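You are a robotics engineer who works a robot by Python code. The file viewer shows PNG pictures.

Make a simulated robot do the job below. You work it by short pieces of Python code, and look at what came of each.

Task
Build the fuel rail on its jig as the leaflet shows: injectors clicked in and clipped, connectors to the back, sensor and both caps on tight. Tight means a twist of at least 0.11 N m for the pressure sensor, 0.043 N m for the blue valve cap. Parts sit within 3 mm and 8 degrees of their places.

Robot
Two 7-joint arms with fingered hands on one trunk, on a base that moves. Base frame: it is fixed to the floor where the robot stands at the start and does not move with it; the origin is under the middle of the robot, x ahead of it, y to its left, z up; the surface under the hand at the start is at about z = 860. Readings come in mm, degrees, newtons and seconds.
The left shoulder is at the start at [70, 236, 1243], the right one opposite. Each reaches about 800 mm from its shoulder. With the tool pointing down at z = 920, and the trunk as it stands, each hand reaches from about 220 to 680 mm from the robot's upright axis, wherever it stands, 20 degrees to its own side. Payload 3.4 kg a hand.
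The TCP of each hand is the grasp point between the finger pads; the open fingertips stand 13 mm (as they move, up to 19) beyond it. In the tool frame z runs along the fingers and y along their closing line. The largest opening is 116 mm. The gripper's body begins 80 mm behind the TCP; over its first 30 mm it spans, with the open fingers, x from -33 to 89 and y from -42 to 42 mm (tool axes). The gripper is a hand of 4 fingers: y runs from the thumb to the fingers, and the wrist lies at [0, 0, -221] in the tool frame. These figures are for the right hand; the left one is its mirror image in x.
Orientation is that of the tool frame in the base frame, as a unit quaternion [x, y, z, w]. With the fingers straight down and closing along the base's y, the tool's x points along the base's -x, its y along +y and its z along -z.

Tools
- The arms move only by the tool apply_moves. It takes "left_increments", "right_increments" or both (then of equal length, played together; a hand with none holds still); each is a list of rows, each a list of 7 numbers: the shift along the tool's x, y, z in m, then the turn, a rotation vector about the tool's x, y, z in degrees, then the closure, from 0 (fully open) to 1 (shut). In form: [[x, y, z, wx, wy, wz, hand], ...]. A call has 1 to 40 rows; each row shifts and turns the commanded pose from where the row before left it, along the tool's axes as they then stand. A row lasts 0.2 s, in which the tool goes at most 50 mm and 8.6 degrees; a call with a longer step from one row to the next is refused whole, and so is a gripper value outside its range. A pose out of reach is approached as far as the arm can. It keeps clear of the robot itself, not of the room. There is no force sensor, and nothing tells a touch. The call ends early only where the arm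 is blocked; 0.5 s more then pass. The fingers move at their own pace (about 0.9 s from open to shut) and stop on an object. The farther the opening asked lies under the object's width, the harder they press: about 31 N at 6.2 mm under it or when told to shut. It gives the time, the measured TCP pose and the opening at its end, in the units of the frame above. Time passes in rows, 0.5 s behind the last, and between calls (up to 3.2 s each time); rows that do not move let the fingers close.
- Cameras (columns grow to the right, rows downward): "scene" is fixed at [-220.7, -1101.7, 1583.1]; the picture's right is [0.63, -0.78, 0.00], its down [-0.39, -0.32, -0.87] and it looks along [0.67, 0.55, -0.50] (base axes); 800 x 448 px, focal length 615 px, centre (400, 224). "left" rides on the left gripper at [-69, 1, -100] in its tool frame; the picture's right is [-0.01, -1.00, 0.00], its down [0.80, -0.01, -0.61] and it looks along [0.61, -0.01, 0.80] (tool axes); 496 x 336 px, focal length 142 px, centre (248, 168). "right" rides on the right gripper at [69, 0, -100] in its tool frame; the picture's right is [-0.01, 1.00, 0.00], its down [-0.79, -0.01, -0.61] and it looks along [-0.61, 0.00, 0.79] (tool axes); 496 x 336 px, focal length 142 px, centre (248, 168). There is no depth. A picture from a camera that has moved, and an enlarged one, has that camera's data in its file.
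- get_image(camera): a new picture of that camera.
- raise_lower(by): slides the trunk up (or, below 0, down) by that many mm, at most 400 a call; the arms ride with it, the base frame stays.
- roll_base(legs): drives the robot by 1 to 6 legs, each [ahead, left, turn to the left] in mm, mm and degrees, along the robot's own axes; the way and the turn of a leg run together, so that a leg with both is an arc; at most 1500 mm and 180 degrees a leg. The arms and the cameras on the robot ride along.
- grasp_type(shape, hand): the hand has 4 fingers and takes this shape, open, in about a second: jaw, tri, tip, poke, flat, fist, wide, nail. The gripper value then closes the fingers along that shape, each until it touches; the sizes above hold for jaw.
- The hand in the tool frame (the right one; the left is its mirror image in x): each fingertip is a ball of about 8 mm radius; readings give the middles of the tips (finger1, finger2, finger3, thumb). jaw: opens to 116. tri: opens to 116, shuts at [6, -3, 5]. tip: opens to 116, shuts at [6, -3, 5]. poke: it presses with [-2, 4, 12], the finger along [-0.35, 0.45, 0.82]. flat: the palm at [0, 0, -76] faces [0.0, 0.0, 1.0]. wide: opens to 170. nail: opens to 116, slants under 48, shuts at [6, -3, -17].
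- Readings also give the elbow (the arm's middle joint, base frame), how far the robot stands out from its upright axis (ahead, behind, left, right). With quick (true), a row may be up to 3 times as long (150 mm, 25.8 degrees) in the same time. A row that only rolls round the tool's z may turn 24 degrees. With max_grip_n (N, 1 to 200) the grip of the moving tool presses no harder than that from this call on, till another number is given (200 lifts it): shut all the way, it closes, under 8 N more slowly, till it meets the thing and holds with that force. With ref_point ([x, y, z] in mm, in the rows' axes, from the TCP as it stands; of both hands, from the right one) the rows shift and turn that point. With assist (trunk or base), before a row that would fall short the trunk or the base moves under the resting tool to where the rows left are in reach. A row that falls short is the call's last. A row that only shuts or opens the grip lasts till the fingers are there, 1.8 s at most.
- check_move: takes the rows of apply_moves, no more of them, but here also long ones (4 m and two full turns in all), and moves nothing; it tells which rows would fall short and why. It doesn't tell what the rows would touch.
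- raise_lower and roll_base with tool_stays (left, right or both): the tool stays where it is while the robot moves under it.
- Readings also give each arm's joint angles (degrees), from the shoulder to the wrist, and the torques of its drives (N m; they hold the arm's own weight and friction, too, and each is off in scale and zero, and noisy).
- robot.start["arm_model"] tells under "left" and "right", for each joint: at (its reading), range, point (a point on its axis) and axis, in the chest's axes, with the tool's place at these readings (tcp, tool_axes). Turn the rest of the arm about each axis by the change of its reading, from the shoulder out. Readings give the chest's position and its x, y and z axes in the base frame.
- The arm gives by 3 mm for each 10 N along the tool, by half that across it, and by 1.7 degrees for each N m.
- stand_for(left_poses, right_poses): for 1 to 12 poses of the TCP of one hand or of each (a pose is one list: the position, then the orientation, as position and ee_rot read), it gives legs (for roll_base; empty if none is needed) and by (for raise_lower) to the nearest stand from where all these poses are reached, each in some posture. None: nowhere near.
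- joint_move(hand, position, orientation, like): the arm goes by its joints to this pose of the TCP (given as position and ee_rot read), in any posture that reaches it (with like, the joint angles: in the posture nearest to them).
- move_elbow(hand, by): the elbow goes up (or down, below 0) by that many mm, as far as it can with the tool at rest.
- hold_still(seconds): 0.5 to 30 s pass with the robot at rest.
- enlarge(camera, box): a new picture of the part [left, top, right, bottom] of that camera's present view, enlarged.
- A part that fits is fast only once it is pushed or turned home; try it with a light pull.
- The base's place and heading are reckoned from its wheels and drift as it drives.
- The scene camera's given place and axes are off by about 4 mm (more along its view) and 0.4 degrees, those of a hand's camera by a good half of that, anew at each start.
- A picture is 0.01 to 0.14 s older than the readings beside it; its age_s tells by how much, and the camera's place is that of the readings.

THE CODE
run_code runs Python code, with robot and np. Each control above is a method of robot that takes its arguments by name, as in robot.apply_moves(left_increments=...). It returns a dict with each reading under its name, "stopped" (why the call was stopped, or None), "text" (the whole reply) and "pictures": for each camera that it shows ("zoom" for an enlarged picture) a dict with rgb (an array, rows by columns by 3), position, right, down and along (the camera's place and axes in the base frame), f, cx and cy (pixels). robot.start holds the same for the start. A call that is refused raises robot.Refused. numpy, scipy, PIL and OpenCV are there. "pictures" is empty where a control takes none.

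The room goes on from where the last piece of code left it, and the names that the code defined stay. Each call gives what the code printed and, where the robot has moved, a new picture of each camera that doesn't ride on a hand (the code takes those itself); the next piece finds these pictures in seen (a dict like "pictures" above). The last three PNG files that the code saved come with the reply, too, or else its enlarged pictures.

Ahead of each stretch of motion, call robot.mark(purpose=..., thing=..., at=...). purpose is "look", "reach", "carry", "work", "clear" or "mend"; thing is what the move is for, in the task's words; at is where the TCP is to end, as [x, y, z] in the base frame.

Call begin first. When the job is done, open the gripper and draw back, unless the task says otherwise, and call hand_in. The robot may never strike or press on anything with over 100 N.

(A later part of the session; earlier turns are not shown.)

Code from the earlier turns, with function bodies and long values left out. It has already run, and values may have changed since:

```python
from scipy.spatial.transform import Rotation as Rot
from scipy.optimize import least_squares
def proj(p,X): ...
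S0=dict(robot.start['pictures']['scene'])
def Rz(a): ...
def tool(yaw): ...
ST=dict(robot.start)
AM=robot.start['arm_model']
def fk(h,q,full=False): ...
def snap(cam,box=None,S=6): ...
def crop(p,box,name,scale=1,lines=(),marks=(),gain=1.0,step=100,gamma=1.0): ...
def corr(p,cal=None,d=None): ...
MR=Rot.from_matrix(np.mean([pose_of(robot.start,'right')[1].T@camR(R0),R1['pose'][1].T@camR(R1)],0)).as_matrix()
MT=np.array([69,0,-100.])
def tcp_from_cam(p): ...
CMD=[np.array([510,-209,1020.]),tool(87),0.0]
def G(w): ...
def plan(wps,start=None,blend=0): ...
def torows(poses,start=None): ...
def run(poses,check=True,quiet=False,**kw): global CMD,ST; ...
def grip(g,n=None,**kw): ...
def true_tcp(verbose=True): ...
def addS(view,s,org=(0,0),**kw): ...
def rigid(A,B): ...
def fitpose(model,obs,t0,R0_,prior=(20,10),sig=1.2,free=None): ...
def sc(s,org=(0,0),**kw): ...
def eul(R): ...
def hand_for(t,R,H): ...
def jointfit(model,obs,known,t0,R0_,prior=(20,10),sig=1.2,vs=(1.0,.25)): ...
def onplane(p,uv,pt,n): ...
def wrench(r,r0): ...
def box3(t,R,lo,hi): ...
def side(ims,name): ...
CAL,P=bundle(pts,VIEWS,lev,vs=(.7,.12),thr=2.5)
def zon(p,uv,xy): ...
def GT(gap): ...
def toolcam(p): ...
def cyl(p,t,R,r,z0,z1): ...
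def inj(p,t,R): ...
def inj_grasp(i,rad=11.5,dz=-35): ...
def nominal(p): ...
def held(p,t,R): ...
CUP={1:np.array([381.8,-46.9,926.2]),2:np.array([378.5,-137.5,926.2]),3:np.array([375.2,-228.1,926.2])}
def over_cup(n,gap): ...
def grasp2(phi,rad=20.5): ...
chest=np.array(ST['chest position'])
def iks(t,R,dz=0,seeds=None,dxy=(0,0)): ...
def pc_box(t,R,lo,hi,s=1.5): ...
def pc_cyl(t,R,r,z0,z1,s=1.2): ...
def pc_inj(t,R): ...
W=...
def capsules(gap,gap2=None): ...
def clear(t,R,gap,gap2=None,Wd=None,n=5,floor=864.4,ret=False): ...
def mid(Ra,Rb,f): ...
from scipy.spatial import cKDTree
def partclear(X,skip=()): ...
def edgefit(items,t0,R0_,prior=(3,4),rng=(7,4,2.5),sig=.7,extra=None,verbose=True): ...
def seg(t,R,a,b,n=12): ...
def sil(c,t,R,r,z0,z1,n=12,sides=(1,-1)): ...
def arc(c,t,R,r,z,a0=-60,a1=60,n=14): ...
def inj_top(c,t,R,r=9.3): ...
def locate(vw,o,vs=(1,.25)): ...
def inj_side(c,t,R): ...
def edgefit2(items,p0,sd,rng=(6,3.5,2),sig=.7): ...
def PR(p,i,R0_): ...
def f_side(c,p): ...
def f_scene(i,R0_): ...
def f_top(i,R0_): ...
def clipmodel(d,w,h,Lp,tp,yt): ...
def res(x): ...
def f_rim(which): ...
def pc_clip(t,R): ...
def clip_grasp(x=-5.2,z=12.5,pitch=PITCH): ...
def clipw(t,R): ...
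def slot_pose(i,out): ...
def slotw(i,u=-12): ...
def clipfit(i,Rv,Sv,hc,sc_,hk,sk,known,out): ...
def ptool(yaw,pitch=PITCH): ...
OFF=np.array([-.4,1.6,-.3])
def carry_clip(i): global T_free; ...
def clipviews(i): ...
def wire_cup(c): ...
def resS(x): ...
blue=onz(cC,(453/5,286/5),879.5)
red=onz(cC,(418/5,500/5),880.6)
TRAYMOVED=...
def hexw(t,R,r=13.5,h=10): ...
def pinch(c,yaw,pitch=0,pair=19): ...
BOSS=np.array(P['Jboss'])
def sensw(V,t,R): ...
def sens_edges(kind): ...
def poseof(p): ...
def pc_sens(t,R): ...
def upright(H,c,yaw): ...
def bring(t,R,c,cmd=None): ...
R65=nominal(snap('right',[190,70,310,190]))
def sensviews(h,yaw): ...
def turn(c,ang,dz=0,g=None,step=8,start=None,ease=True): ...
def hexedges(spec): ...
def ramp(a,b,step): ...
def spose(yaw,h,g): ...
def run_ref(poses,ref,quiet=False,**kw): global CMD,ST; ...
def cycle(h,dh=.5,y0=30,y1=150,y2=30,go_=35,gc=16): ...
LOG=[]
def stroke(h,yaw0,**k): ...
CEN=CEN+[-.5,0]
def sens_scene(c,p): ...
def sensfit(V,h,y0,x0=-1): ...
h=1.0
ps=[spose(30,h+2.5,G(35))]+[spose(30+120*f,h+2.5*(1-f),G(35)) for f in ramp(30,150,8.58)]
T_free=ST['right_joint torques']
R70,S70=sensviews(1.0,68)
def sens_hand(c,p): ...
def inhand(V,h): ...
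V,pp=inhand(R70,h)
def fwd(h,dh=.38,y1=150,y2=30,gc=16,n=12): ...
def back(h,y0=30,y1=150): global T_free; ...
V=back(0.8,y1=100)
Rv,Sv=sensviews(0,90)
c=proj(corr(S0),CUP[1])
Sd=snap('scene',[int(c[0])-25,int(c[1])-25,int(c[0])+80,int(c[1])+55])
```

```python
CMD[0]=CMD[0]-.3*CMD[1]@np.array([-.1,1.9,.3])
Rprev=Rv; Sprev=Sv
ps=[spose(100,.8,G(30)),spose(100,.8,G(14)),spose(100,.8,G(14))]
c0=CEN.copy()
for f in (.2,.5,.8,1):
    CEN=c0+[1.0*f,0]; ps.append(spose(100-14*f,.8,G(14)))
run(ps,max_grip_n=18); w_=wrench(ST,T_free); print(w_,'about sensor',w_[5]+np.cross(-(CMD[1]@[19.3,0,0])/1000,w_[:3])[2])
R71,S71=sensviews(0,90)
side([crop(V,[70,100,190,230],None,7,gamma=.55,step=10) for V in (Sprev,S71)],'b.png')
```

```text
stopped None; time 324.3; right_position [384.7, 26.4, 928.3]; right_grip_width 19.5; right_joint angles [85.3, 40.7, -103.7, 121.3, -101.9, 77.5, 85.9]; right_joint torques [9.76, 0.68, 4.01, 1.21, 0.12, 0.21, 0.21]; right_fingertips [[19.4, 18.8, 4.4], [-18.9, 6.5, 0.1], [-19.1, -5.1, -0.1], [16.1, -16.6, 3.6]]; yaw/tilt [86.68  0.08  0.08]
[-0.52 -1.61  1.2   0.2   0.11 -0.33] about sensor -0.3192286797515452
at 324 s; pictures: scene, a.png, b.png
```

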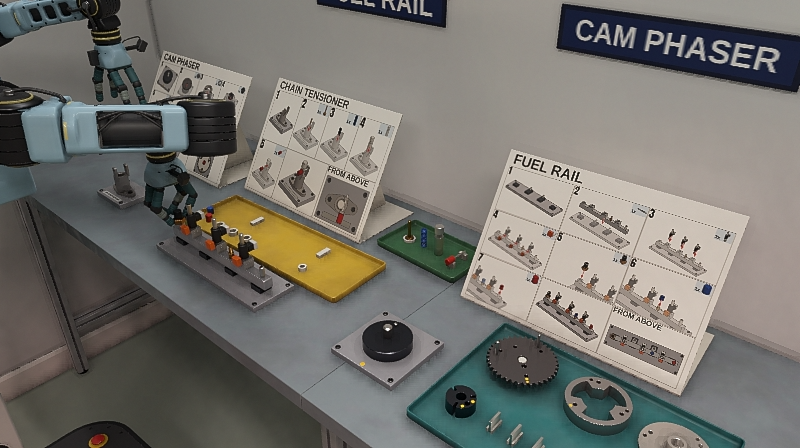

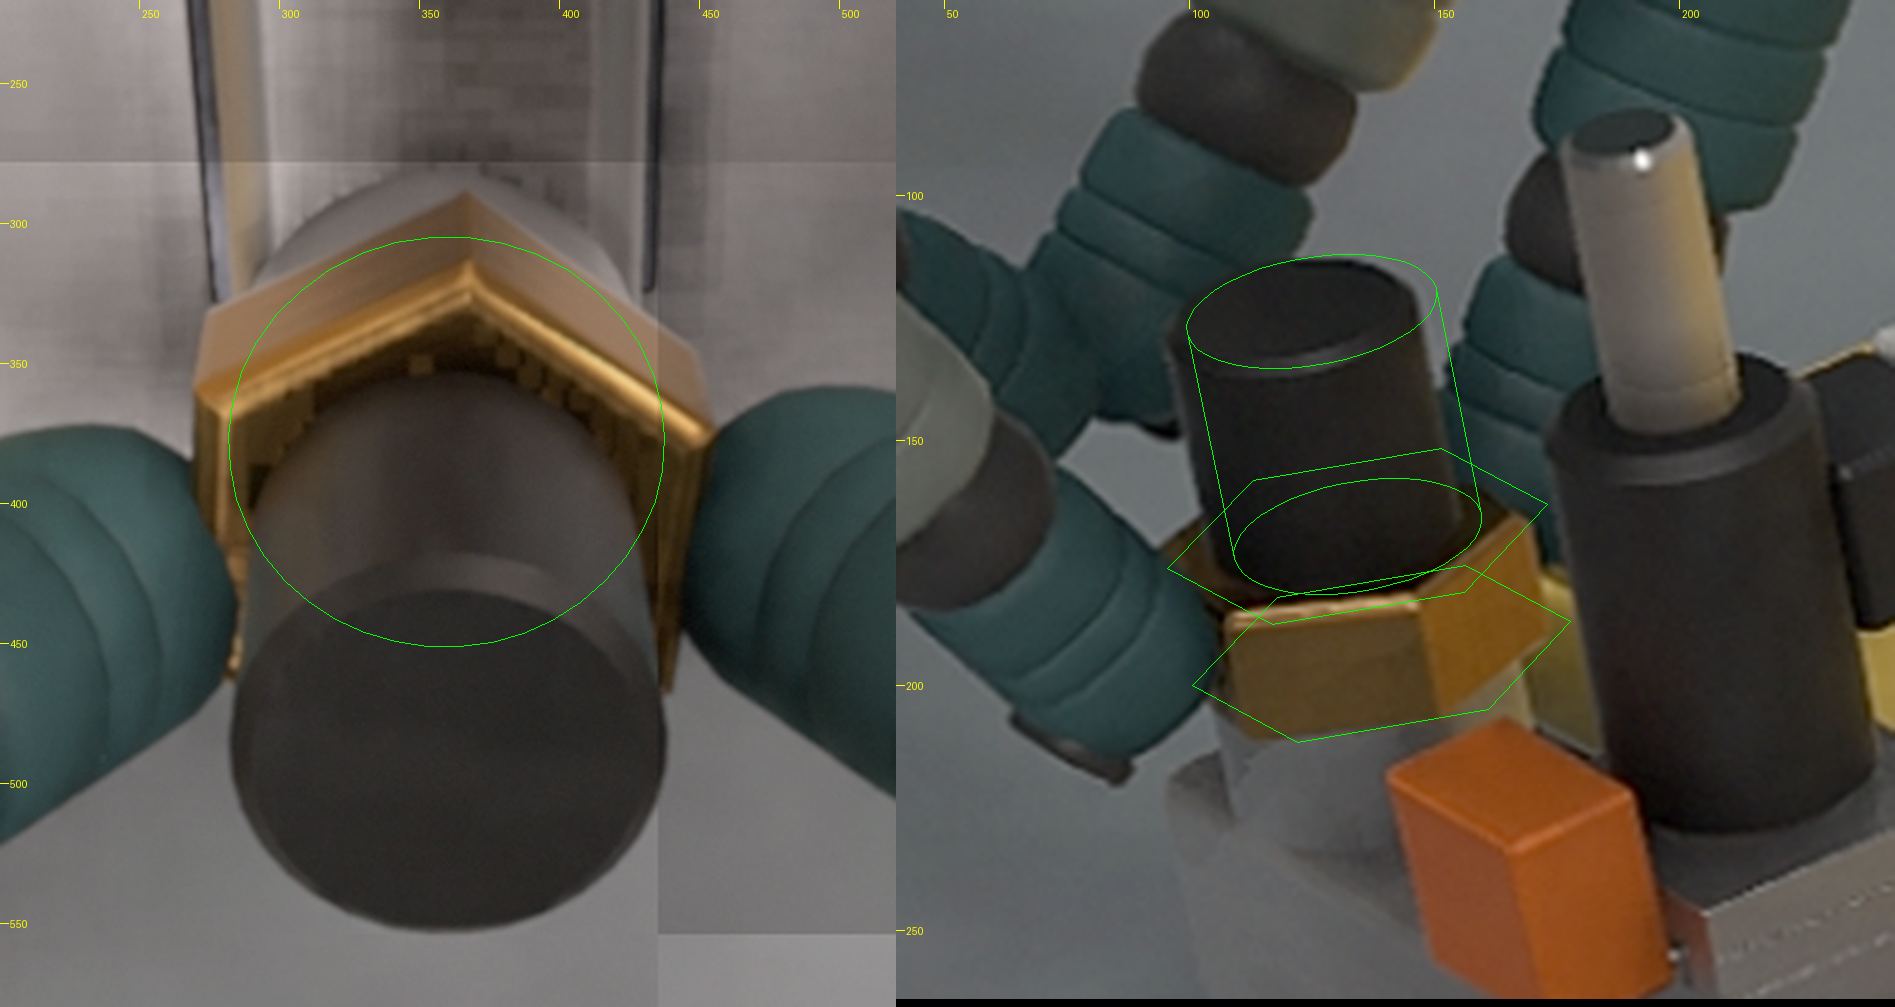

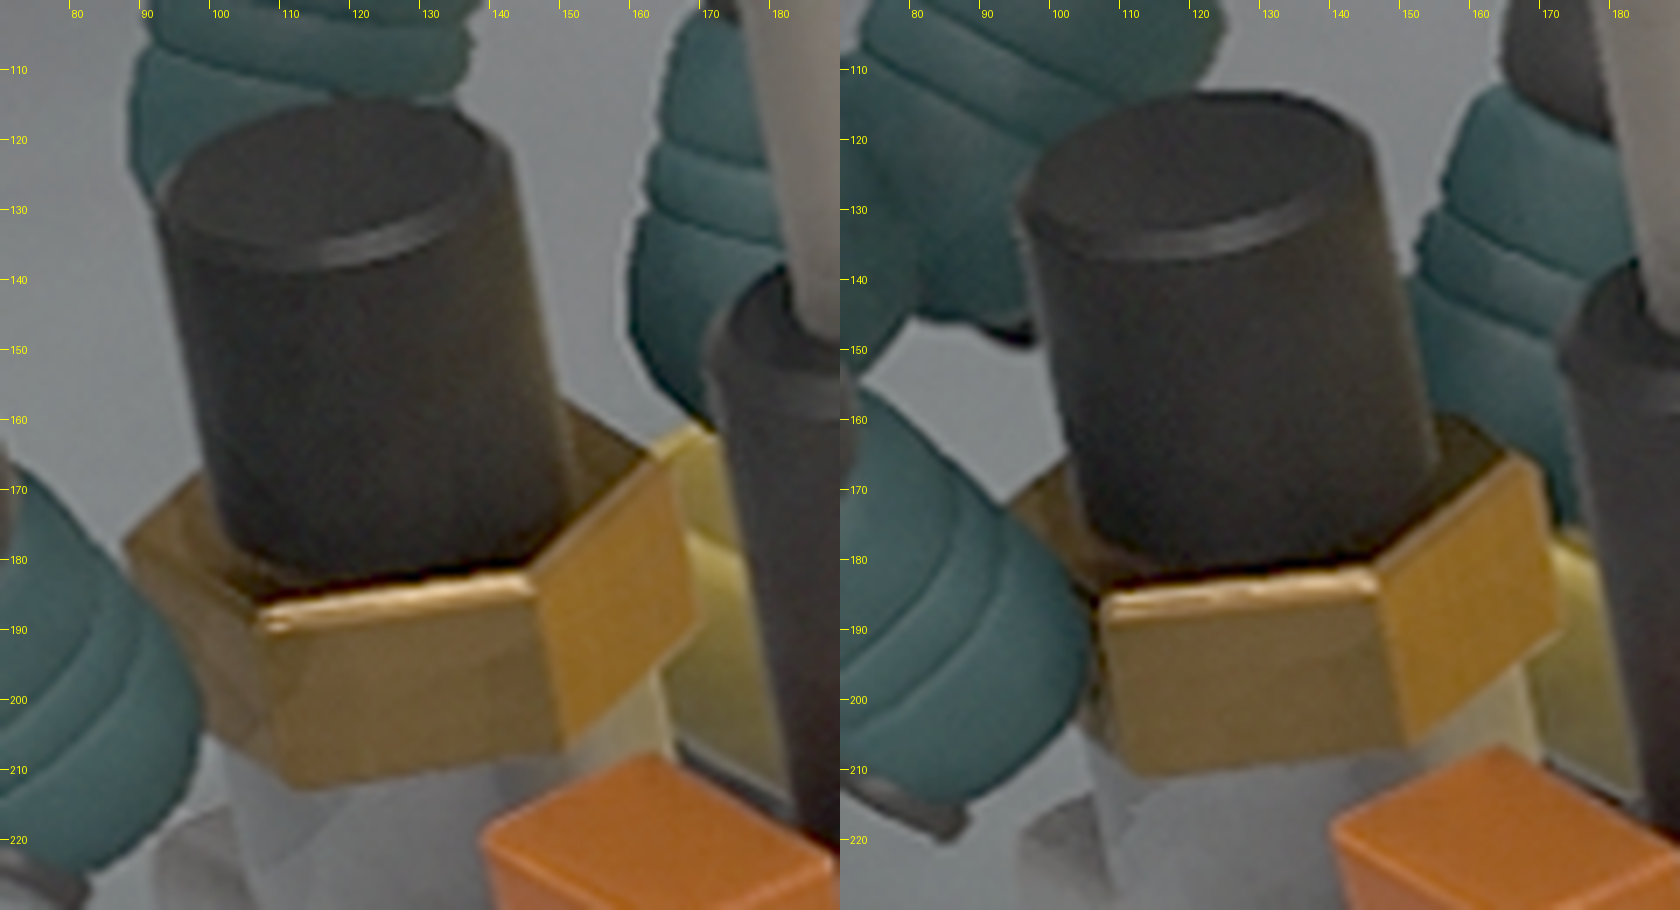

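```python
W['sensor']=pc_sens(BOSS,np.eye(3))
VAL=np.array(P['Jvalve'])
near=lambda c,r,skip=():np.vstack([V[np.linalg.norm(V[:,:2]-c[:2],axis=1)<r] for k,V in W.items() if k not in skip])
KD=cKDTree(near(VAL,260,skip=('valve','blue','red')))
def cap_pts(gap,gap2=None):
    P_=[];r_=[];nm=[]
    for n_,a,b,rr in capsules(gap,gap2):
        k=max(2,int(np.linalg.norm(b-a)/4)+1); P_+=list(np.linspace(a,b,k)); r_+=[rr]*k; nm+=[n_]*k
    return np.array(P_),np.array(r_),np.array(nm)
def fastclear(t,R,CP,kd=None,floor=864):
    X=CP[0]@R.T+t; d=np.minimum((kd or KD).query(X)[0],X[:,2]-floor)-CP[1]; i=d.argmin(); return d[i],CP[2][i]
CPs=[cap_pts(11,8),cap_pts(21)]
import itertools
yaws=np.arange(-90,271,10); pitches=np.arange(-70,71,10)
for pair in (19,):
  for zz in (931,):
    print('pair',pair,'z',zz); print('     '+''.join('%4d'%y for y in yaws))
    for pit in pitches:
        row=[]
        for y in yaws:
            t_,R_=pinch(np.r_[VAL[:2],zz],y,pit,pair); row.append(min(fastclear(t_,R_,c)[0] for c in CPs))
        print('%4d '%pit+''.join('%4d'%round(v) if v>-.5 else '   .' for v in row))
```

```text
pair 19 z 931
      -90 -80 -70 -60 -50 -40 -30 -20 -10   0  10  20  30  40  50  60  70  80  90 100 110 120 130 140 150 160 170 180 190 200 210 220 230 240 250 260 270
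 -70    .   .   .   .   .   .   .   .   .   .   .   .   .   .   .   .   .   .   .   .   .   .   .   .   .   .   .   .   .   .   .   .   .   .   .   .   .
 -60    .   .   .   .   .   .   .   .   .   .   .   .   .   .   .   .   .   .   2   2   0   .   .   .   .   .   .   .   .   .   .   .   .   .   .   .   .
 -50    .   .   .   .   .   .   .   .   .   .   .   .   .   .   .   .   .   .   5   3   0   .   .   .   .   .   .   .   .   .   .   .   .   .   0   .   .
 -40    0   .   .   .   .   .   .   .   .   .   .   .   .   .   .   .   .   .   .   .   .   .   .   .   .   .   .   .   .   .   .   .   .   .   .   .   0
 -30    .   .   .   .   .   .   .   .   .   .   .   .   .   .   .   .   .   .   .   .   .   .   .   .   .   .   .   .   .   .   .   .   .   .   .   .   .
 -20    .   .   .   .   .   .   .   .   .   .   .   .   .   .   .   .   .   .   .   .   .   .   .   .   .   .   .   .   .   .   .   .   .   .   .   .   .
 -10    .   .   .   .   .   .   .   .   .   .   .   .   .   .   .   .   .   .   .   .   .   .   .   .   .   .   .   .   .   .   .   .   .   .   .   .   .
   0    .   .   .   .   .   .   .   .   .   .   .   .   .   .   .   .   .   .   .   .   .   .   .   .   .   .   .   .   .   .   .   .   .   .   .   .   .
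  10    .   .   .   .   .   .   .   .   .   .   .   .   .   .   .   .   .   .   .   .   .   .   .   .   .   .   .   .   .   .   .   .   .   .   .   .   .
  20    .   .   .   .   .   .   .   .   .   .   .   .   .   .   .   .   .   .   .   .   .   .   .   .   .   .   .   .   .   .   .   .   .   .   .   .   .
  30    .   .   .   .   .   .   .   .   .   .   .   .   .   .   .   .   .   .   .   .   .   .   .   .   .   .   .   .   .   .   .   .   .   .   .   .   .
  40    .   .   .   .   .   .   .   .   .   .   .   .   .   .   .   .   .   .   .   .   .   .   .   .   .   .   .   2   .   .   .   .   .   .   .   .   .
  50    .   .   .   .   .   .   .   .   .   .   .   .   .   .   .   .   .   .   .   .   .   .   .   .   .   .   0   2   .   .   .   .   .   .   .   .   .
  60    .   .   .   .   .   .   .   .   .   .   .   .   .   .   .   .   .   .   .   .   .   .   .   .   .   .   .   0   .   .   .   .   .   .   .   .   .
  70    .   .   .   .   .   .   .   .   .   .   .   .   .   .   .   .   .   .   .   .   .   .   .   .   .   .   .   .   .   .   .   .   .   .   .   .   .
at 324 s; pictures: none, as the robot has not moved
```

```python
yaws=np.r_[np.arange(-30,31,5),np.arange(55,126,5),np.arange(150,211,10),np.arange(235,306,5)]; pitches=[-60,-50,-40,-30,0,30,35,40,45,50,55,60,70]
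for pair in (-19,):
  for zz in (931,936,941):
    print('pair',pair,'z',zz); print('     '+''.join('%4d'%y for y in yaws))
    for pit in pitches:
        row=[]
        for y in yaws:
            t_,R_=pinch(np.r_[VAL[:2],zz],y,pit,pair); row.append(min(fastclear(t_,R_,c)[0] for c in (cap_pts(8,11),CPs[1])))
        print('%4d '%pit+''.join('%4d'%round(v) if v>-.5 else '   .' for v in row))
```

```text
.   .   .   .   .   .   .   .   .   .   .   .   .   .   .   .   .   .   .   .   .   .   .   .   .   .   .   .   .   .   .   .   .   .   .   .
 -30    .   .   .   .   .   .   .   .   .   .   .   .   .   .   .   .   .   .   .   .   .   .   .   .   .   .   .   .   .   .   .   .   .   .   .   .   .   .   .   .   .   .   .   .   .   .   .   .   .   .
   0    .   .   .   .   .   .   .   .   .   .   .   .   .   .   .   .   .   .   .   .   .   .   .   .   .   .   .   .   .   .   .   .   .   .   .   .   .   .   .   .   .   .   .   .   .   .   .   .   .   .
  30    .   .   .   .   .   .   .   .   .   .   .   .   .   .   .   .   .   .   .   .   .   .   .   .   .   .   .   .   .   .   .   .   .   .   .   .   .   .   .   .   .   .   .   .   .   .   .   .   .   .
  35    .   .   .   .   .   .   .   .   .   .   .   .   .   .   .   .   .   .   .   .   .   .   .   .   .   .   .   .   .   .   .   .   .   .   .   .   .   .   .   .   .   .   .   .   .   .   .   .   .   .
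  40    .   .   .   .   .   .   .   .   .   .   .   .   .   .   .   .   .   .   .   .   0   .   .   .   .   .   .   .   .   .   .   .   .   .   .   .   .   .   .   .   .   1   .   .   .   .   .   .   .   .
  45    .   .   .   .   .   .   .   .   .   .   .   .   .   .   .   .   .   0   1   2   3   0   .   .   .   .   .   .   .   .   .   .   .   .   .   .   .   .   .   .   .   3   2   1   0   .   .   .   .   .
  50    .   .   .   .   .   .   .   .   .   .   .   .   .   .   .   0   1   2   4   5   2   .   .   .   .   .   .   .   .   .   .   .   .   .   .   .   .   .   .   .   .   1   5   4   3   1   0   .   .   .
  55    .   .   .   .   .   .   .   .   .   .   .   .   .   .   .   1   3   5   6   4   0   .   .   .   .   .   .   .   .   .   .   .   .   .   .   .   .   .   .   .   .   0   4   7   5   3   1   .   .   .
  60    .   .   .   .   .   .   .   .   .   .   .   .   .   .   .   0   1   2   0   .   .   .   .   .   .   .   .   .   .   .   .   .   .   .   .   .   .   .   .   .   .   .   2   4   2   1   0   .   .   .
  70    .   .   .   .   .   .   .   .   .   .   .   .   .   .   .   .   .   .   .   .   .   .   .   .   .   .   .   .   .   .   .   .   .   .   .   .   .   .   .   .   .   .   0   0   .   .   .   .   .   .
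pair -19 z 936
      -30 -25 -20 -15 -10  -5   0   5  10  15  20  25  30  55  60  65  70  75  80  85  90  95 100 105 110 115 120 125 150 160 170 180 190 200 210 235 240 245 250 255 260 265 270 275 280 285 290 295 300 305
 -60    .   .   .   .   .   0   0   .   .   .   .   .   .   .   .   .   .   .   .   .   .   .   .   .   .   .   .   .   .   .   .   .   .   .   .   .   .   .   .   .   .   .   .   .   .   .   .   .   .   .
 -50    .   .   .   .   0   3   3   1   .   .   .   .   .   .   .   .   .   .   .   .   .   .   .   .   .   .   .   .   .   .   .   .   .   .   .   .   .   .   .   .   .   .   .   .   .   .   .   .   .   .
 -40    .   .   .   .   .   1   2   .   .   .   .   .   .   .   .   .   .   .   .   .   .   .   .   .   .   .   .   .   .   .   .   .   .   .   .   .   .   .   .   .   .   .   .   .   .   .   .   .   .   .
 -30    .   .   .   .   .   .   .   .   .   .   .   .   .   .   .   .   .   .   .   .   .   .   .   .   .   .   .   .   .   .   .   .   .   .   .   .   .   .   .   .   .   .   .   .   .   .   .   .   .   .
   0    .   .   .   .   .   .   .   .   .   .   .   .   .   .   .   .   .   .   .   .   .   .   .   .   .   .   .   .   .   .   .   .   .   .   .   .   .   .   .   .   .   .   .   .   .   .   .   .   .   .
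  30    .   .   .   .   .   .   .   .   .   .   .   .   .   .   .   .   .   .   .   .   .   .   .   .   .   .   .   .   .   .   .   .   .   .   .   .   .   .   .   .   .   .   .   .   .   .   .   .   .   .
  35    .   .   .   .   .   .   .   .   .   .   .   .   .   .   .   .   .   .   .   .   0   .   .   .   .   .   .   .   .   .   .   0   .   .   .   .   .   .   .   .   .   0   .   .   .   .   .   .   .   .
  40    .   .   .   .   .   .   .   .   .   .   .   .   .   .   .   .   .   .   .   1   2   0   .   .   .   .   .   .   .   .   .   .   .   .   .   .   .   .   .   .   0   2   2   0   .   .   .   .   .   .
  45    .   .   .   .   .   .   .   .   .   .   .   .   .   .   .   .   0   1   2   4   4   2   0   .   .   .   .   .   .   .   .   .   .   .   .   .   .   .   .   0   2   4   4   3   1   0   .   .   .   .
  50    .   .   .   .   .   .   .   .   .   .   .   .   .   .   0   2   3   4   5   7   3   0   .   .   .   .   .   .   .   .   .   .   .   .   .   .   .   .   .   .   .   2   6   6   4   3   2   1   .   .
  55    .   .   .   .   .   .   .   .   .   .   .   .   .   .   .   3   6   7   8   5   1   .   .   .   .   .   .   .   .   .   .   .   .   .   .   .   .   .   .   .   .   0   4   8   8   7   3   0   .   .
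  60    .   .   .   .   .   .   .   .   .   .   .   .   .   .   .   2   5   6   4   2   .   .   .   .   .   .   .   .   .   .   .   .   .   .   .   .   .   .   .   .   .   .   3   6   6   5   2   .   .   .
  70    .   .   .   .   .   .   .   .   .   .   .   .   .   .   .   0   .   .   .   .   .   .   .   .   .   .   .   .   .   .   0   1   .   .   .   .   .   .   .   .   .   .   0   3   2   1   0   .   .   .
pair -19 z 941
      -30 -25 -20 -15 -10  -5   0   5  10  15  20  25  30  55  60  65  70  75  80  85  90  95 100 105 110 115 120 125 150 160 170 180 190 200 210 235 240 245 250 255 260 265 270 275 280 285 290 295 300 305
 -60    .   .   .   .   .   0   0   .   .   .   .   .   .   .   .   .   .   .   .   .   .   .   .   .   .   .   .   .   .   .   .   .   .   .   .   .   .   .   .   .   .   .   .   .   .   .   .   .   .   .
 -50    .   .   .   .   0   3   3   1   .   .   .   .   .   .   .   .   .   .   .   .   .   .   .   .   .   .   .   .   .   .   .   .   .   .   .   .   .   .   .   .   .   .   .   .   .   .   .   .   .   .
 -40    .   .   .   .   .   1   2   .   .   .   .   .   .   .   .   .   .   .   .   .   .   .   .   .   .   .   .   .   .   .   .   0   .   .   .   .   .   .   .   .   .   .   .   .   .   .   .   .   .   .
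 -30    .   .   .   .   .   0   0   .   .   .   .   .   .   .   .   .   .   .   .   .   .   .   .   .   .   .   .   .   .   .   .   0   .   .   .   .   .   .   .   .   .   .   .   .   .   .   .   .   .   .
   0    .   1   .   .   .   .   .   .   .   .   0   .   .   .   .   .   .   .   .   .   .   .   .   .   .   .   .   .   .   .   .   .   .   .   .   .   .   .   .   .   .   .   .   .   .   .   .   .   .   .
  30    .   .   .   .   .   0   0   .   .   .   .   .   .   .   .   .   .   .   .   .   .   .   .   .   .   .   .   .   .   .   .   0   .   .   .   .   .   .   .   .   .   .   .   .   .   .   .   .   .   .
  35    .   .   .   .   .   0   0   .   .   .   .   .   .   .   .   .   .   .   .   1   1   .   .   .   .   .   .   .   .   .   .   1   .   .   .   .   .   .   .   .   .   1   1   .   .   .   .   .   .   .
  40    .   .   .   .   .   .   0   .   .   .   .   .   .   .   .   .   0   1   2   3   4   2   1   0   0   .   .   .   .   .   .   2   .   .   .   .   .   0   0   1   2   4   4   2   1   0   0   .   .   .
  45    .   .   .   .   .   .   .   .   .   .   .   .   .   .   0   2   3   4   5   6   7   5   4   2   1   .   .   .   .   .   .   2   .   .   .   .   .   0   2   3   5   7   7   5   4   4   2   0   .   .
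  50    .   .   .   .   .   .   .   .   .   .   .   .   .   .   0   3   6   7   8   9   6   3   1   .   .   .   .   .   .   .   0   2   .   .   .   .   .   .   .   0   2   5   8   9   7   6   3   1   .   .
  55    .   .   .   .   .   .   .   .   .   .   .   .   .   .   .   3   7   9  10   6   3   0   .   .   .   .   .   .   .   .   1   2   .   .   .   .   .   .   .   .   0   2   5   9  10   7   4   0   .   .
  60    .   .   .   .   .   .   .   .   .   .   .   .   .   .   .   2   6   9   8   4   1   .   .   .   .   .   .   .   .   .   1   2   .   .   .   .   .   .   .   .   .   0   3   7  10   6   2   .   .   .
  70    .   .   .   .   .   .   .   .   .   .   .   .   .   .   .   0   1   .   .   .   .   .   .   .   .   .   .   .   .   .   2   4   0   .   .   .   .   .   .   .   .   .   1   5   6   5   1   .   .   .
at 324 s; pictures: none, as the robot has not moved
```

```python
print({s_:[j['range'] for j in AM[s_]['joints']] if 'joints' in AM[s_] else list(AM[s_].keys()) for s_ in ('left','right')}); print(CAL); print(MT,MR)
KB=cKDTree(near(blue,260,skip=('blue',)))
for pit in (35,40,45,50,55):
    row=[]
    for y in list(range(70,111,5))+list(range(255,301,5)):
        t_,R_=pinch(blue+[0,0,-3.5],y,pit,-19); row.append(min(fastclear(t_,R_,c,KB,floor=860)[0] for c in (cap_pts(8,11),CPs[1])))
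    print(pit,' '.join('%5.1f'%v for v in row))
```

```text
{'left': ['at', 'range', 'point', 'axis', 'slides', 'tcp', 'tool_axes'], 'right': ['at', 'range', 'point', 'axis', 'slides', 'tcp', 'tool_axes']}
{'scene': array([ 1.07,  2.1 , -0.88,  0.17,  0.11,  0.1 ]), 'right': array([-1.13,  0.36, -0.83, -0.18,  0.05,  0.03]), 'left': array([-1.89, -0.13,  0.54,  0.06, -0.08,  0.01]), 'old': array([-0.05, -0.79,  0.06])}
[  69.    0. -100.] [[-0.01 -0.79 -0.61]
 [ 1.   -0.01 -0.  ]
 [-0.   -0.61  0.79]]
35  -1.9  -0.7   0.7   2.2   3.5   2.3   0.8  -0.6  -1.8   0.2   1.7   3.3   4.9   3.4   1.8   0.3  -1.2  -2.7  -4.0
40  -2.2  -1.0   0.4   1.6   2.9   1.6   0.5  -0.9  -2.1   0.1   1.7   3.3   3.7   2.2   1.0   0.3  -1.3  -2.7  -4.0
45  -2.5  -1.3  -0.2   0.9   2.3   1.0  -0.1  -1.2  -2.4   0.1   1.7   3.3   2.1   0.6  -0.5  -1.0  -1.3  -2.7  -4.1
50  -2.8  -1.6  -0.8   0.3   1.6   0.4  -0.7  -1.5  -2.7   0.1   1.7   2.0   0.5  -1.0  -2.0  -2.4  -2.5  -2.7  -4.1
55  -3.1  -2.1  -1.4  -0.3   0.7  -0.3  -1.4  -2.1  -3.0   0.1   1.7   0.2  -1.1  -2.6  -3.5  -3.8  -3.8  -3.8  -4.1
at 324 s; pictures: none, as the robot has not moved
```

```python
print(np.array(ST['right_position'])-CMD[0])
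PB=46
pC,RC_=pinch(blue+[0,0,-3.5],266,PB,-19)
q=CMD[0].copy(); Rq=CMD[1]
rel_=[(q,mid(Rq,tool(90),.6),G(22)),(q,tool(90),G(36))]
fly=plan([(q+[0,0,12],tool(90),G(36),8),(q+[4,4,55],tool(100),G(34),18,8.3),((440,45,1010),ptool(170,12),G(28),25,8.4),((490,75,985),ptool(235,32),G(23),25,8.4),(pC+[0,0,52]-OFF,RC_,G(21),20,8.3),(pC+[0,0,24]-OFF,RC_,G(21),12)],start=rel_[-1],blend=2)
print(len(fly),[clear(a+OFF,b,116*(1-c),n=1)[0] for a,b,c in fly])
print(robot.check_move(right_increments=torows((rel_+fly)[:40]))['text'])
print(iks(pC,RC_)[:2]); t_,R_=pinch(np.r_[VAL[:2],937],278,PB,-19); print(iks(t_,R_)[:4]); print(AM['right']['range'])
```

```text
[-0.91  0.85 -0.66]
29 [(2.8, 'f1tip', 'sensor'), (4.5, 'f1tip', 'sensor'), (5.6, 'f1tip', 'sensor'), (12.1, 'f1tip', 'sensor'), (22.8, 'f1tip', 'sensor'), (29.3, 'f1tip', 'sensor'), (32.6, 'f1tip', 'sensor'), (36.5, 'f1tip', 'sensor'), (39.6, 'f2tip', 'sensor'), (41.5, 'f2tip', 'sensor'), (44.5, 'f2tip', 'sensor'), (48.5, 'f2tip', 'sensor'), (52.9, 'f2tip', 'sensor'), (56.2, 'f2tip', 'sensor'), (59.0, 'f2tip', 'sensor'), (63.3, 'f2tip', 'sensor'), (69.2, 'f2tip', 'sensor'), (76.4, 'f2tip', 'sensor'), (84.5, 'f3tip', 'sensor'), (85.0, 'f3mid', 'sensor'), (83.1, 'f2tip', 'red'), (77.2, 'f2tip', 'red'), (67.6, 'f2tip', 'blue'), (57.0, 'f2tip', 'blue'), (46.9, 'f2tip', 'blue'), (36.6, 'f2tip', 'blue'), (25.6, 'f2tip', 'blue'), (17.5, 'f3tip', 'blue'), (14.6, 'f2tip', 'blue')]
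every row is in reach
right fingertips at the last pose, as now bent (base frame): [[525.0, 100.0, 928.0], [510.0, 71.0, 904.0], [499.0, 72.0, 904.0], [489.0, 101.0, 927.0]]
[(np.float64(0.0), array([  59.,   43.,  -84.,   89.,  -72.,   43., -150.])), (np.float64(0.0), array([  56.,   42.,  -79.,   89.,  -76.,   46., -149.]))]
[(np.float64(0.0), array([ 100.,   88., -124.,  103.,  -46.,   68.,  167.])), (np.float64(0.0), array([ 102.,   88., -127.,  103.,  -45.,   68.,  167.])), (np.float64(0.0), array([ 101.,   88., -126.,  103.,  -45.,   68.,  167.])), (np.float64(0.0), array([ 104.,   88., -129.,  103.,  -45.,   68.,  167.]))]
[[-66.0, 170.0], [-23.0, 147.0], [-147.0, 147.0], [2.0, 144.0], [-164.0, 164.0], [-115.0, 115.0], [-172.0, 172.0]]
at 324 s; pictures: scene
```

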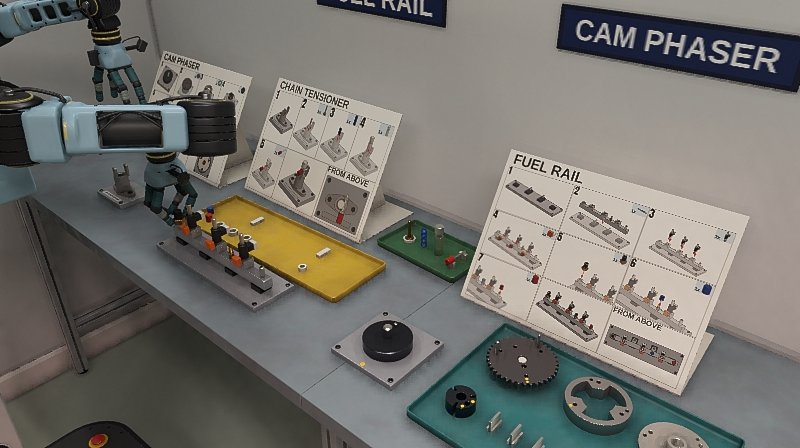

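```python
def family(t,R,dz=0):
    out=[]
    for j3 in range(-140,-19,15):
        best=None
        for j7 in (-150,150):
          for j5 in (-100,-30):
            rg=np.array(AM['right']['range']);lo,hi=rg[:,0]+1.,rg[:,1]-1.; lo[6]=-400;hi[6]=400
            def f(q):
                p,a=fk('right',q); return np.r_[p+chest+[0,0,dz]-t,3*np.degrees(Rot.from_matrix(a.T@R).as_rotvec()),q[2]-j3]
            s=least_squares(f,np.array([80,70,j3,95,j5,60,j7],float),bounds=(lo,hi))
            if s.x[5]>0 and (best is None or s.cost<best[0]): best=(s.cost,s.x)
        if best and best[0]<1: q=best[1].copy(); q[6]=(q[6]+270)%360-270; out.append(np.round(q))
    return np.array(out)
print(chest)
for y in (262,278):
    t_,R_=pinch(np.r_[VAL[:2],937],y,PB,-19); print(y); print(family(t_,R_))
for y in (262,270,278):
    t_,R_=pinch(np.r_[VAL[:2],937],y,PB,-19)
    test=[fly[5],fly[12],fly[18],fly[24],(pC,RC_,.8),(pC+[0,0,130],RC_,.8),(t_+[0,0,80],R_,.8),(t_,R_,.8)]
    print(y,robot.check_move(right_increments=torows(test))['text'][:500])
```

```text
[  23.2  128.6 1243.6]
262
[[ 118.  100. -140.  112.  -54.   61. -178.]
 [ 101.   98. -125.  112.  -50.   58. -180.]
 [  84.   97. -110.  112.  -47.   56. -182.]
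 [  68.   96.  -95.  112.  -45.   55. -183.]
 [  52.   96.  -80.  112.  -43.   54. -185.]
 [  36.   97.  -65.  112.  -41.   53. -186.]
 [  19.   98.  -50.  112.  -37.   51. -189.]
 [   1.  102.  -35.  112.  -31.   49. -194.]]
278
[[ 115.   88. -140.  103.  -45.   68. -193.]
 [ 100.   88. -125.  103.  -45.   68. -193.]
 [  86.   88. -110.  103.  -46.   68. -192.]
 [  71.   89.  -95.  103.  -46.   68. -192.]
 [  56.   89.  -80.  103.  -47.   69. -192.]
 [  41.   88.  -65.  103.  -47.   69. -192.]
 [  27.   88.  -50.  103.  -48.   69. -191.]
 [  12.   88.  -35.  103.  -49.   70. -191.]
 [  -2.   86.  -20.  103.  -50.   71. -190.]]
262 every row is in reach
right fingertips at the last pose, as now bent (base frame): [[398.0, -159.0, 965.0], [381.0, -186.0, 940.0], [370.0, -184.0, 940.0], [362.0, -155.0, 963.0]]
270 every row is in reach
right fingertips at the last pose, as now bent (base frame): [[394.0, -156.0, 965.0], [381.0, -185.0, 940.0], [370.0, -185.0, 940.0], [358.0, -157.0, 963.0]]
278 right hand would fall short: row 8 (row 8: joint 6, 7 at its end (1 is at the shoulder); short by 19.0 mm and 0.0 degrees; another posture of the arm reaches the last pose; with assist the robot looks for a place from which the rows are in reach)
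right fingertips at the last pose, as now bent (base frame): [[390.0, -153.0, 965.0], [382.0, -184.0, 940.0], [371.0, -186.0, 940.0], [355.0, -160.0, 963.0]]
at 324 s; pictures: scene
```

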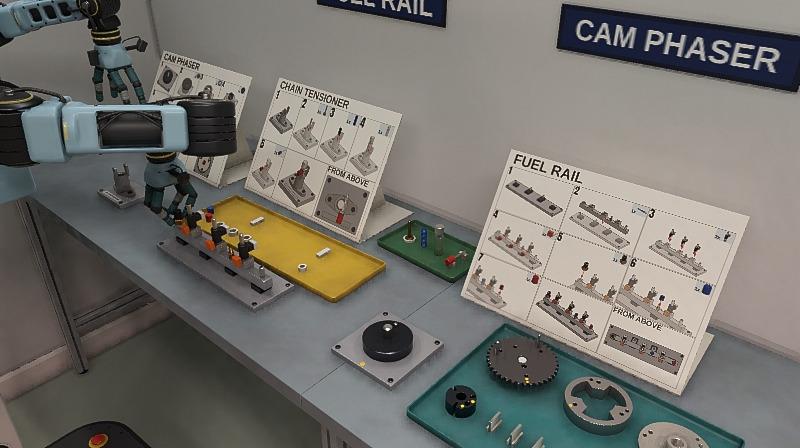

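```python
for y in (72,90):
    t_,R_=pinch(np.r_[VAL[:2],937],y,48,-19); print(y); print(family(t_,R_))
for dz in (-100,100,180):
    t_,R_=pinch(np.r_[VAL[:2],937],270,PB,-19); print(dz); print(family(t_,R_,dz)[1:4])
print(family(pC,RC_))
```

```text
72
[[ 109.   33. -140.  112.  -88.   96.   89.]
 [  97.   42. -125.  112.  -98.  108.   89.]]
90
[[ 110.   35. -140.  122. -102.   97.   84.]
 [  96.   45. -125.  122. -112.  109.   80.]]
-100
[[ 122.  101. -125.  113.  -51.   79. -170.]
 [ 105.   99. -110.  113.  -49.   77. -172.]
 [  88.   98.  -95.  113.  -46.   75. -174.]]
100
[[  81.   80. -125.   95.  -34.   51. -206.]
 [  68.   81. -110.   95.  -38.   52. -203.]
 [  55.   81.  -95.   95.  -41.   53. -201.]]
180
[[  68.   66. -125.   79.  -18.   47. -223.]
 [  57.   69. -110.   79.  -27.   49. -217.]
 [  46.   69.  -95.   79.  -34.   51. -213.]]
[[  98.   30. -140.   89.    2.   24. -195.]
 [  89.   37. -125.   89.  -29.   27. -173.]
 [  78.   41. -110.   89.  -50.   32. -160.]
 [  68.   43.  -95.   89.  -64.   38. -153.]
 [  57.   42.  -80.   89.  -75.   45. -149.]
 [  46.   40.  -65.   89.  -85.   53. -147.]
 [  36.   35.  -50.   89.  -95.   62. -147.]
 [  27.   26.  -35.   89. -105.   72. -149.]
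 [  20.   14.  -20.   89. -118.   83. -154.]]
at 324 s; pictures: none, as the robot has not moved
```

```python
for dz in (60,120):
    for y in (72,90):
        t_,R_=pinch(np.r_[VAL[:2],937],y,47,-19); print(dz,y); print(family(t_,R_,dz))
def PT(c,y,pit=PB): return (*pinch(c,y,pit,-19),.8)
for y in (92,):
    test=[fly[5],fly[12],fly[18],fly[24],(pC,RC_,.8),(pC+[0,0,100],RC_,.8),PT([500,0,1000],220),PT([480,-80,1010],175),PT([440,-150,1010],130),PT(np.r_[VAL[:2],1010],y),PT(np.r_[VAL[:2],937],y),PT(np.r_[VAL[:2],937],72)]
    print(y,robot.check_move(right_increments=torows(test))['text'][:500])
for pit in (46,48,50):
    for zz in (934,937,945,960,975,990):
        print(pit,zz,' '.join('%5.1f'%min(fastclear(*pinch(np.r_[VAL[:2],zz],y,pit,-19),c)[0] for c in (cap_pts(8,11),CPs[1])) for y in range(65,106,5)))
```

```text
60 72
[[  99.   31. -140.  106.  -94.   92. -269.]
 [  88.   39. -125.  106. -104.  103.   89.]
 [  76.   44. -110.  106. -113.  112.   86.]]
60 90
[[  99.   33. -140.  116. -109.   93.   86.]
 [  86.   42. -125.  116. -119.  105.   81.]
 [  73.   47. -110.  116. -127.  113.   76.]]
120 72
[[  89.   27. -140.   96.  -97.   87. -269.]
 [  79.   35. -125.   96. -108.   98.   89.]
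 [  68.   40. -110.   96. -118.  106.   85.]
 [  56.   42.  -95.   96. -128.  113.   80.]]
120 90
[[  88.   30. -140.  106. -113.   89.   87.]
 [  77.   38. -125.  106. -124.  100.   82.]
 [  65.   43. -110.  106. -133.  107.   76.]
 [  52.   45.  -95.  106. -143.  113.   69.]]
92 every row is in reach
right fingertips at the last pose, as now bent (base frame): [[349.0, -201.0, 965.0], [370.0, -177.0, 940.0], [381.0, -181.0, 940.0], [384.0, -211.0, 963.0]]
46 934  -1.8  -0.4   0.6   2.0   3.7   4.1   1.1  -1.7  -4.1
46 937   0.1   1.1   2.0   3.2   4.8   5.2   2.5   0.1  -1.6
46 945   2.3   3.8   4.8   6.3   8.2   8.6   6.7   5.1   3.9
46 960   4.4   5.7   6.6   7.9   9.6  10.0   8.2   6.8   5.8
46 975  14.9  16.8  17.3  18.1  19.2  19.4  18.3  17.5  16.9
46 990  23.6  25.3  27.0  28.9  30.8  31.0  29.1  27.3  25.5
48 934  -0.5   0.8   1.8   3.1   4.8   3.4   0.1  -2.8  -5.3
48 937   1.4   2.5   3.3   4.5   6.0   4.5   1.4  -1.0  -2.7
48 945   3.2   4.7   5.8   7.2   9.0   9.0   6.8   5.0   3.7
48 960   5.7   6.9   7.9   9.1  10.7  11.1   9.4   8.1   7.1
48 975  14.1  16.7  18.6  19.4  20.4  20.7  19.6  18.7  17.0
48 990  23.0  24.7  26.4  28.3  30.2  30.4  28.5  26.6  24.9
50 934   0.8   2.1   3.0   4.3   5.9   2.6  -1.0  -3.9  -6.4
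50 937   2.6   3.8   4.6   5.7   6.9   3.5   0.3  -2.2  -3.8
50 945   3.5   5.7   6.8   8.2   9.9   8.0   5.8   4.0   2.7
50 960   7.0   8.2   9.1  10.4  11.9  12.3  10.7   9.4   8.4
50 975  13.3  16.0  18.6  20.6  21.6  21.9  20.8  18.9  16.3
50 990  22.4  24.0  25.8  27.7  29.6  29.9  27.9  26.0  24.2
at 324 s; pictures: scene
```

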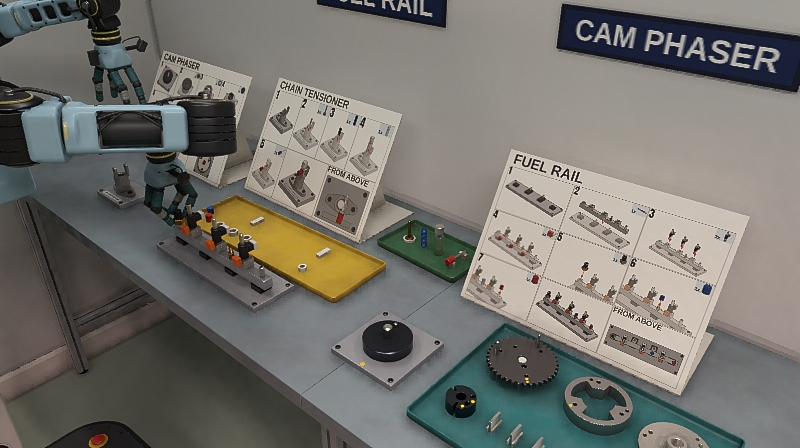

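```python
PB=48
CMD[0]=CMD[0]+[-.5,0,-.4]   # small creep of the last strokes
pC,RC_=pinch(blue+[0,0,-3.5],264,PB,-19)
q=CMD[0].copy(); Rq=CMD[1]
q2=spose(90,.8,0)[0]+(q-spose(86,.8,0)[0])
rel_=[(.4*q+.6*q2,mid(Rq,tool(90),.6),G(22)),(q2,tool(90),G(36))]
fly=plan([(q2+[0,0,12],tool(90),G(36),8),(q2+[4,4,55],tool(100),G(34),18,8.3),((440,45,1010),ptool(170,12),G(28),25,8.4),((490,75,985),ptool(235,33),G(23),25,8.4),(pC+[0,0,52]-OFF,RC_,G(21),20,8.3),(pC+[0,0,22]-OFF,RC_,G(21),12)],start=rel_[-1],blend=2)
robot.mark(purpose='clear',thing='pressure sensor',at=list(q2+[4,4,55]))
run(rel_+fly[:1],quiet=True)
robot.mark(purpose='reach',thing='blue valve cap',at=list(pC))
run(fly[1:]); print(np.array(ST['right_position'])-CMD[0])
R72=nominal(snap('right',[170,130,330,270])); S72=snap('scene',[190,195,235,235])
I3=np.eye(3)
rimY=[np.array([[x,107,874.3] for x in (480,600)])@TRAYMOVED[0].T+TRAYMOVED[1]]
side([crop(R72,[200,150,760,760],None,1.75,gamma=.7,step=50,lines=cyl(R72,blue,I3,7.75,-15,0)+cyl(R72,red,I3,8,-16,0)+rimY),crop(S72,[0,0,270,240],None,3.4,gamma=.7,step=50,lines=cyl(S72,blue,I3,7.75,-15,0))],'a.png')
```

```text
stopped None; time 331.7; right_position [506.3, 82.9, 916.3]; right_grip_width 20.2; right_joint angles [69.9, 46.4, -95.7, 94.0, -62.7, 36.1, -150.7]; right_joint torques [10.6, 1.42, 4.1, 1.98, 0.26, -0.46, -0.06]; right_fingertips [[18.7, 18.9, 4.3], [-19.2, 18.1, 5.4], [-19.5, -18.6, 3.9], [18.4, -18.2, 3.9]]; yaw/tilt [-94.    -4.17  47.9 ]
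[-0.57 -0.49  1.  ]
at 332 s; pictures: scene, a.png
```

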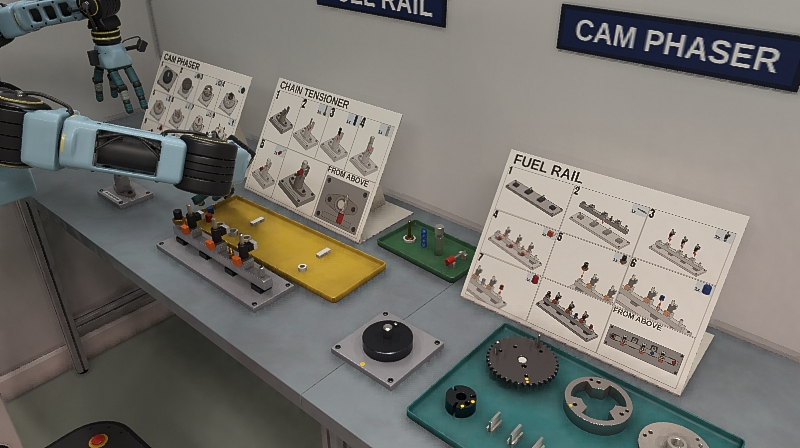

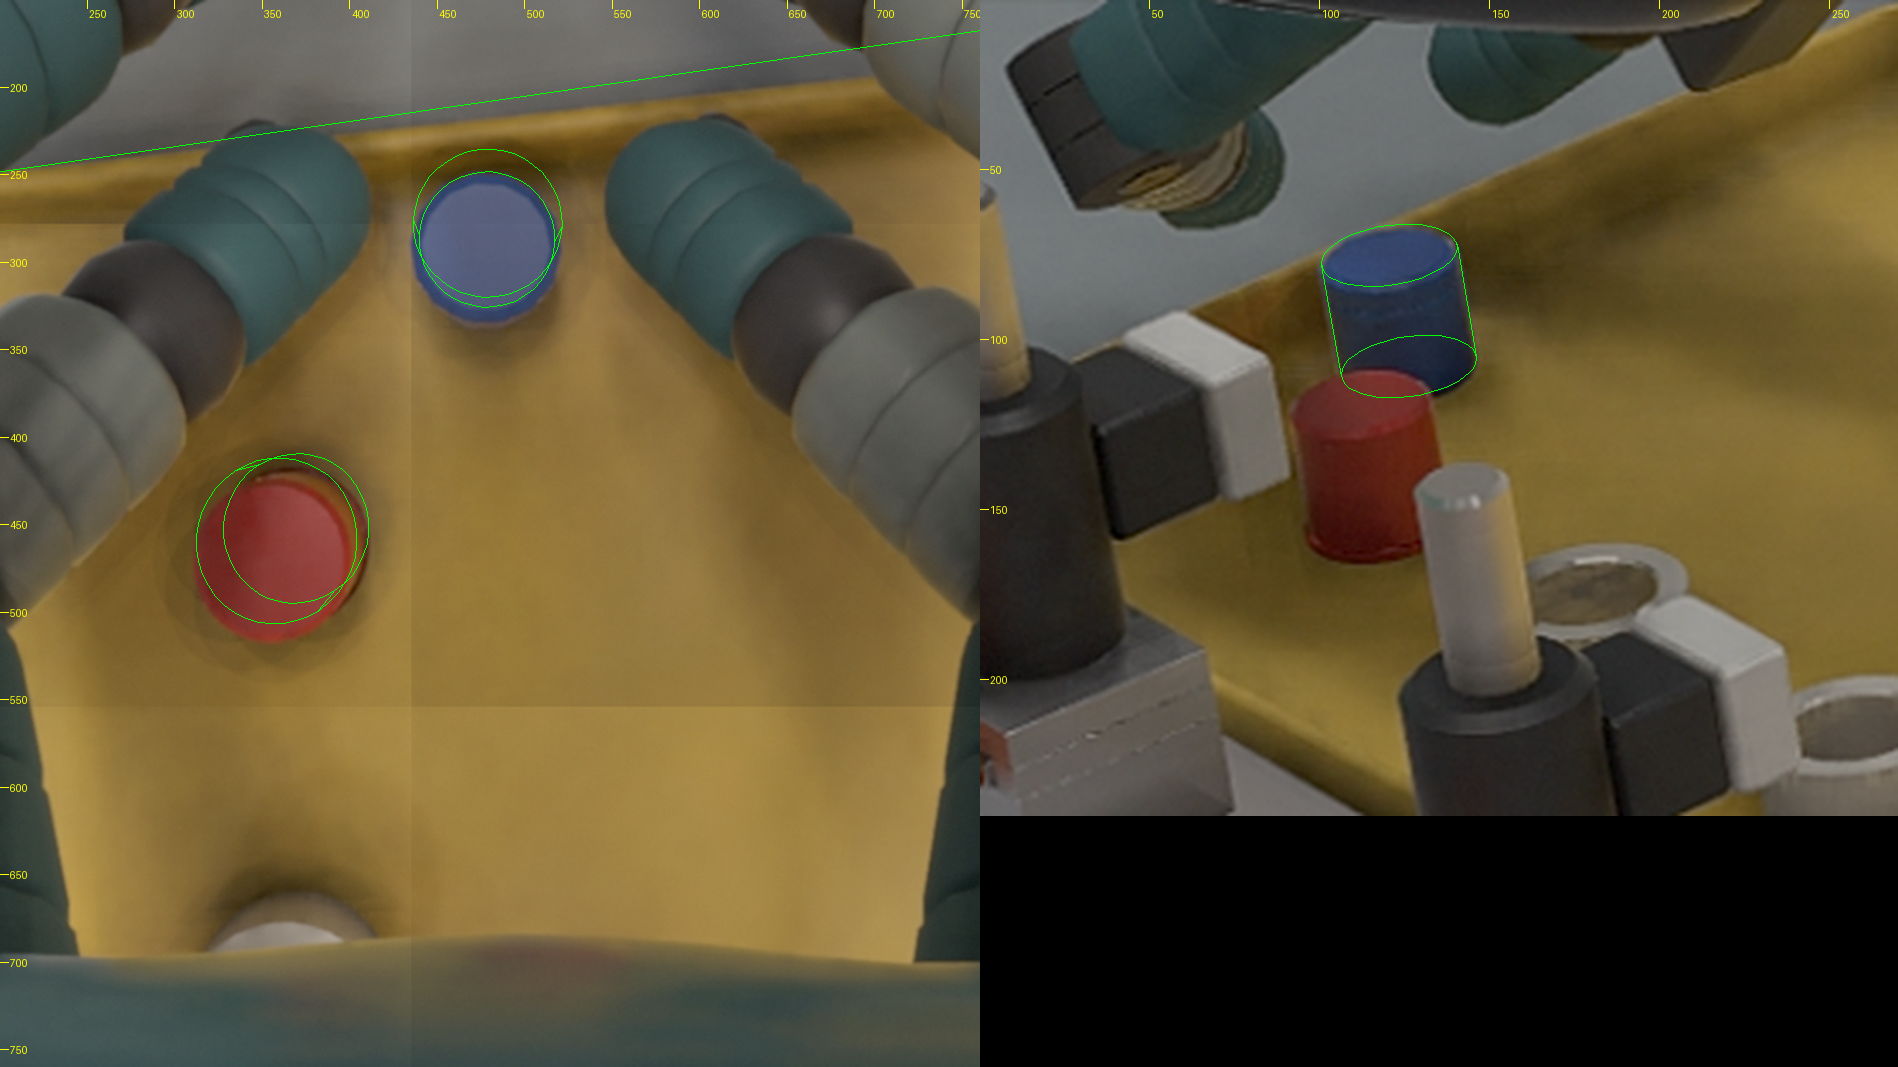

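```python
crop(R72,[270,190,700,540],'a.png',4.2,gamma=.65,step=20)
S72b=snap('scene',[195,190,230,225]); crop(S72b,[0,0,210,210],'b.png',6,gamma=.6,step=20)
```

```text
at 332 s; pictures: a.png, b.png
```

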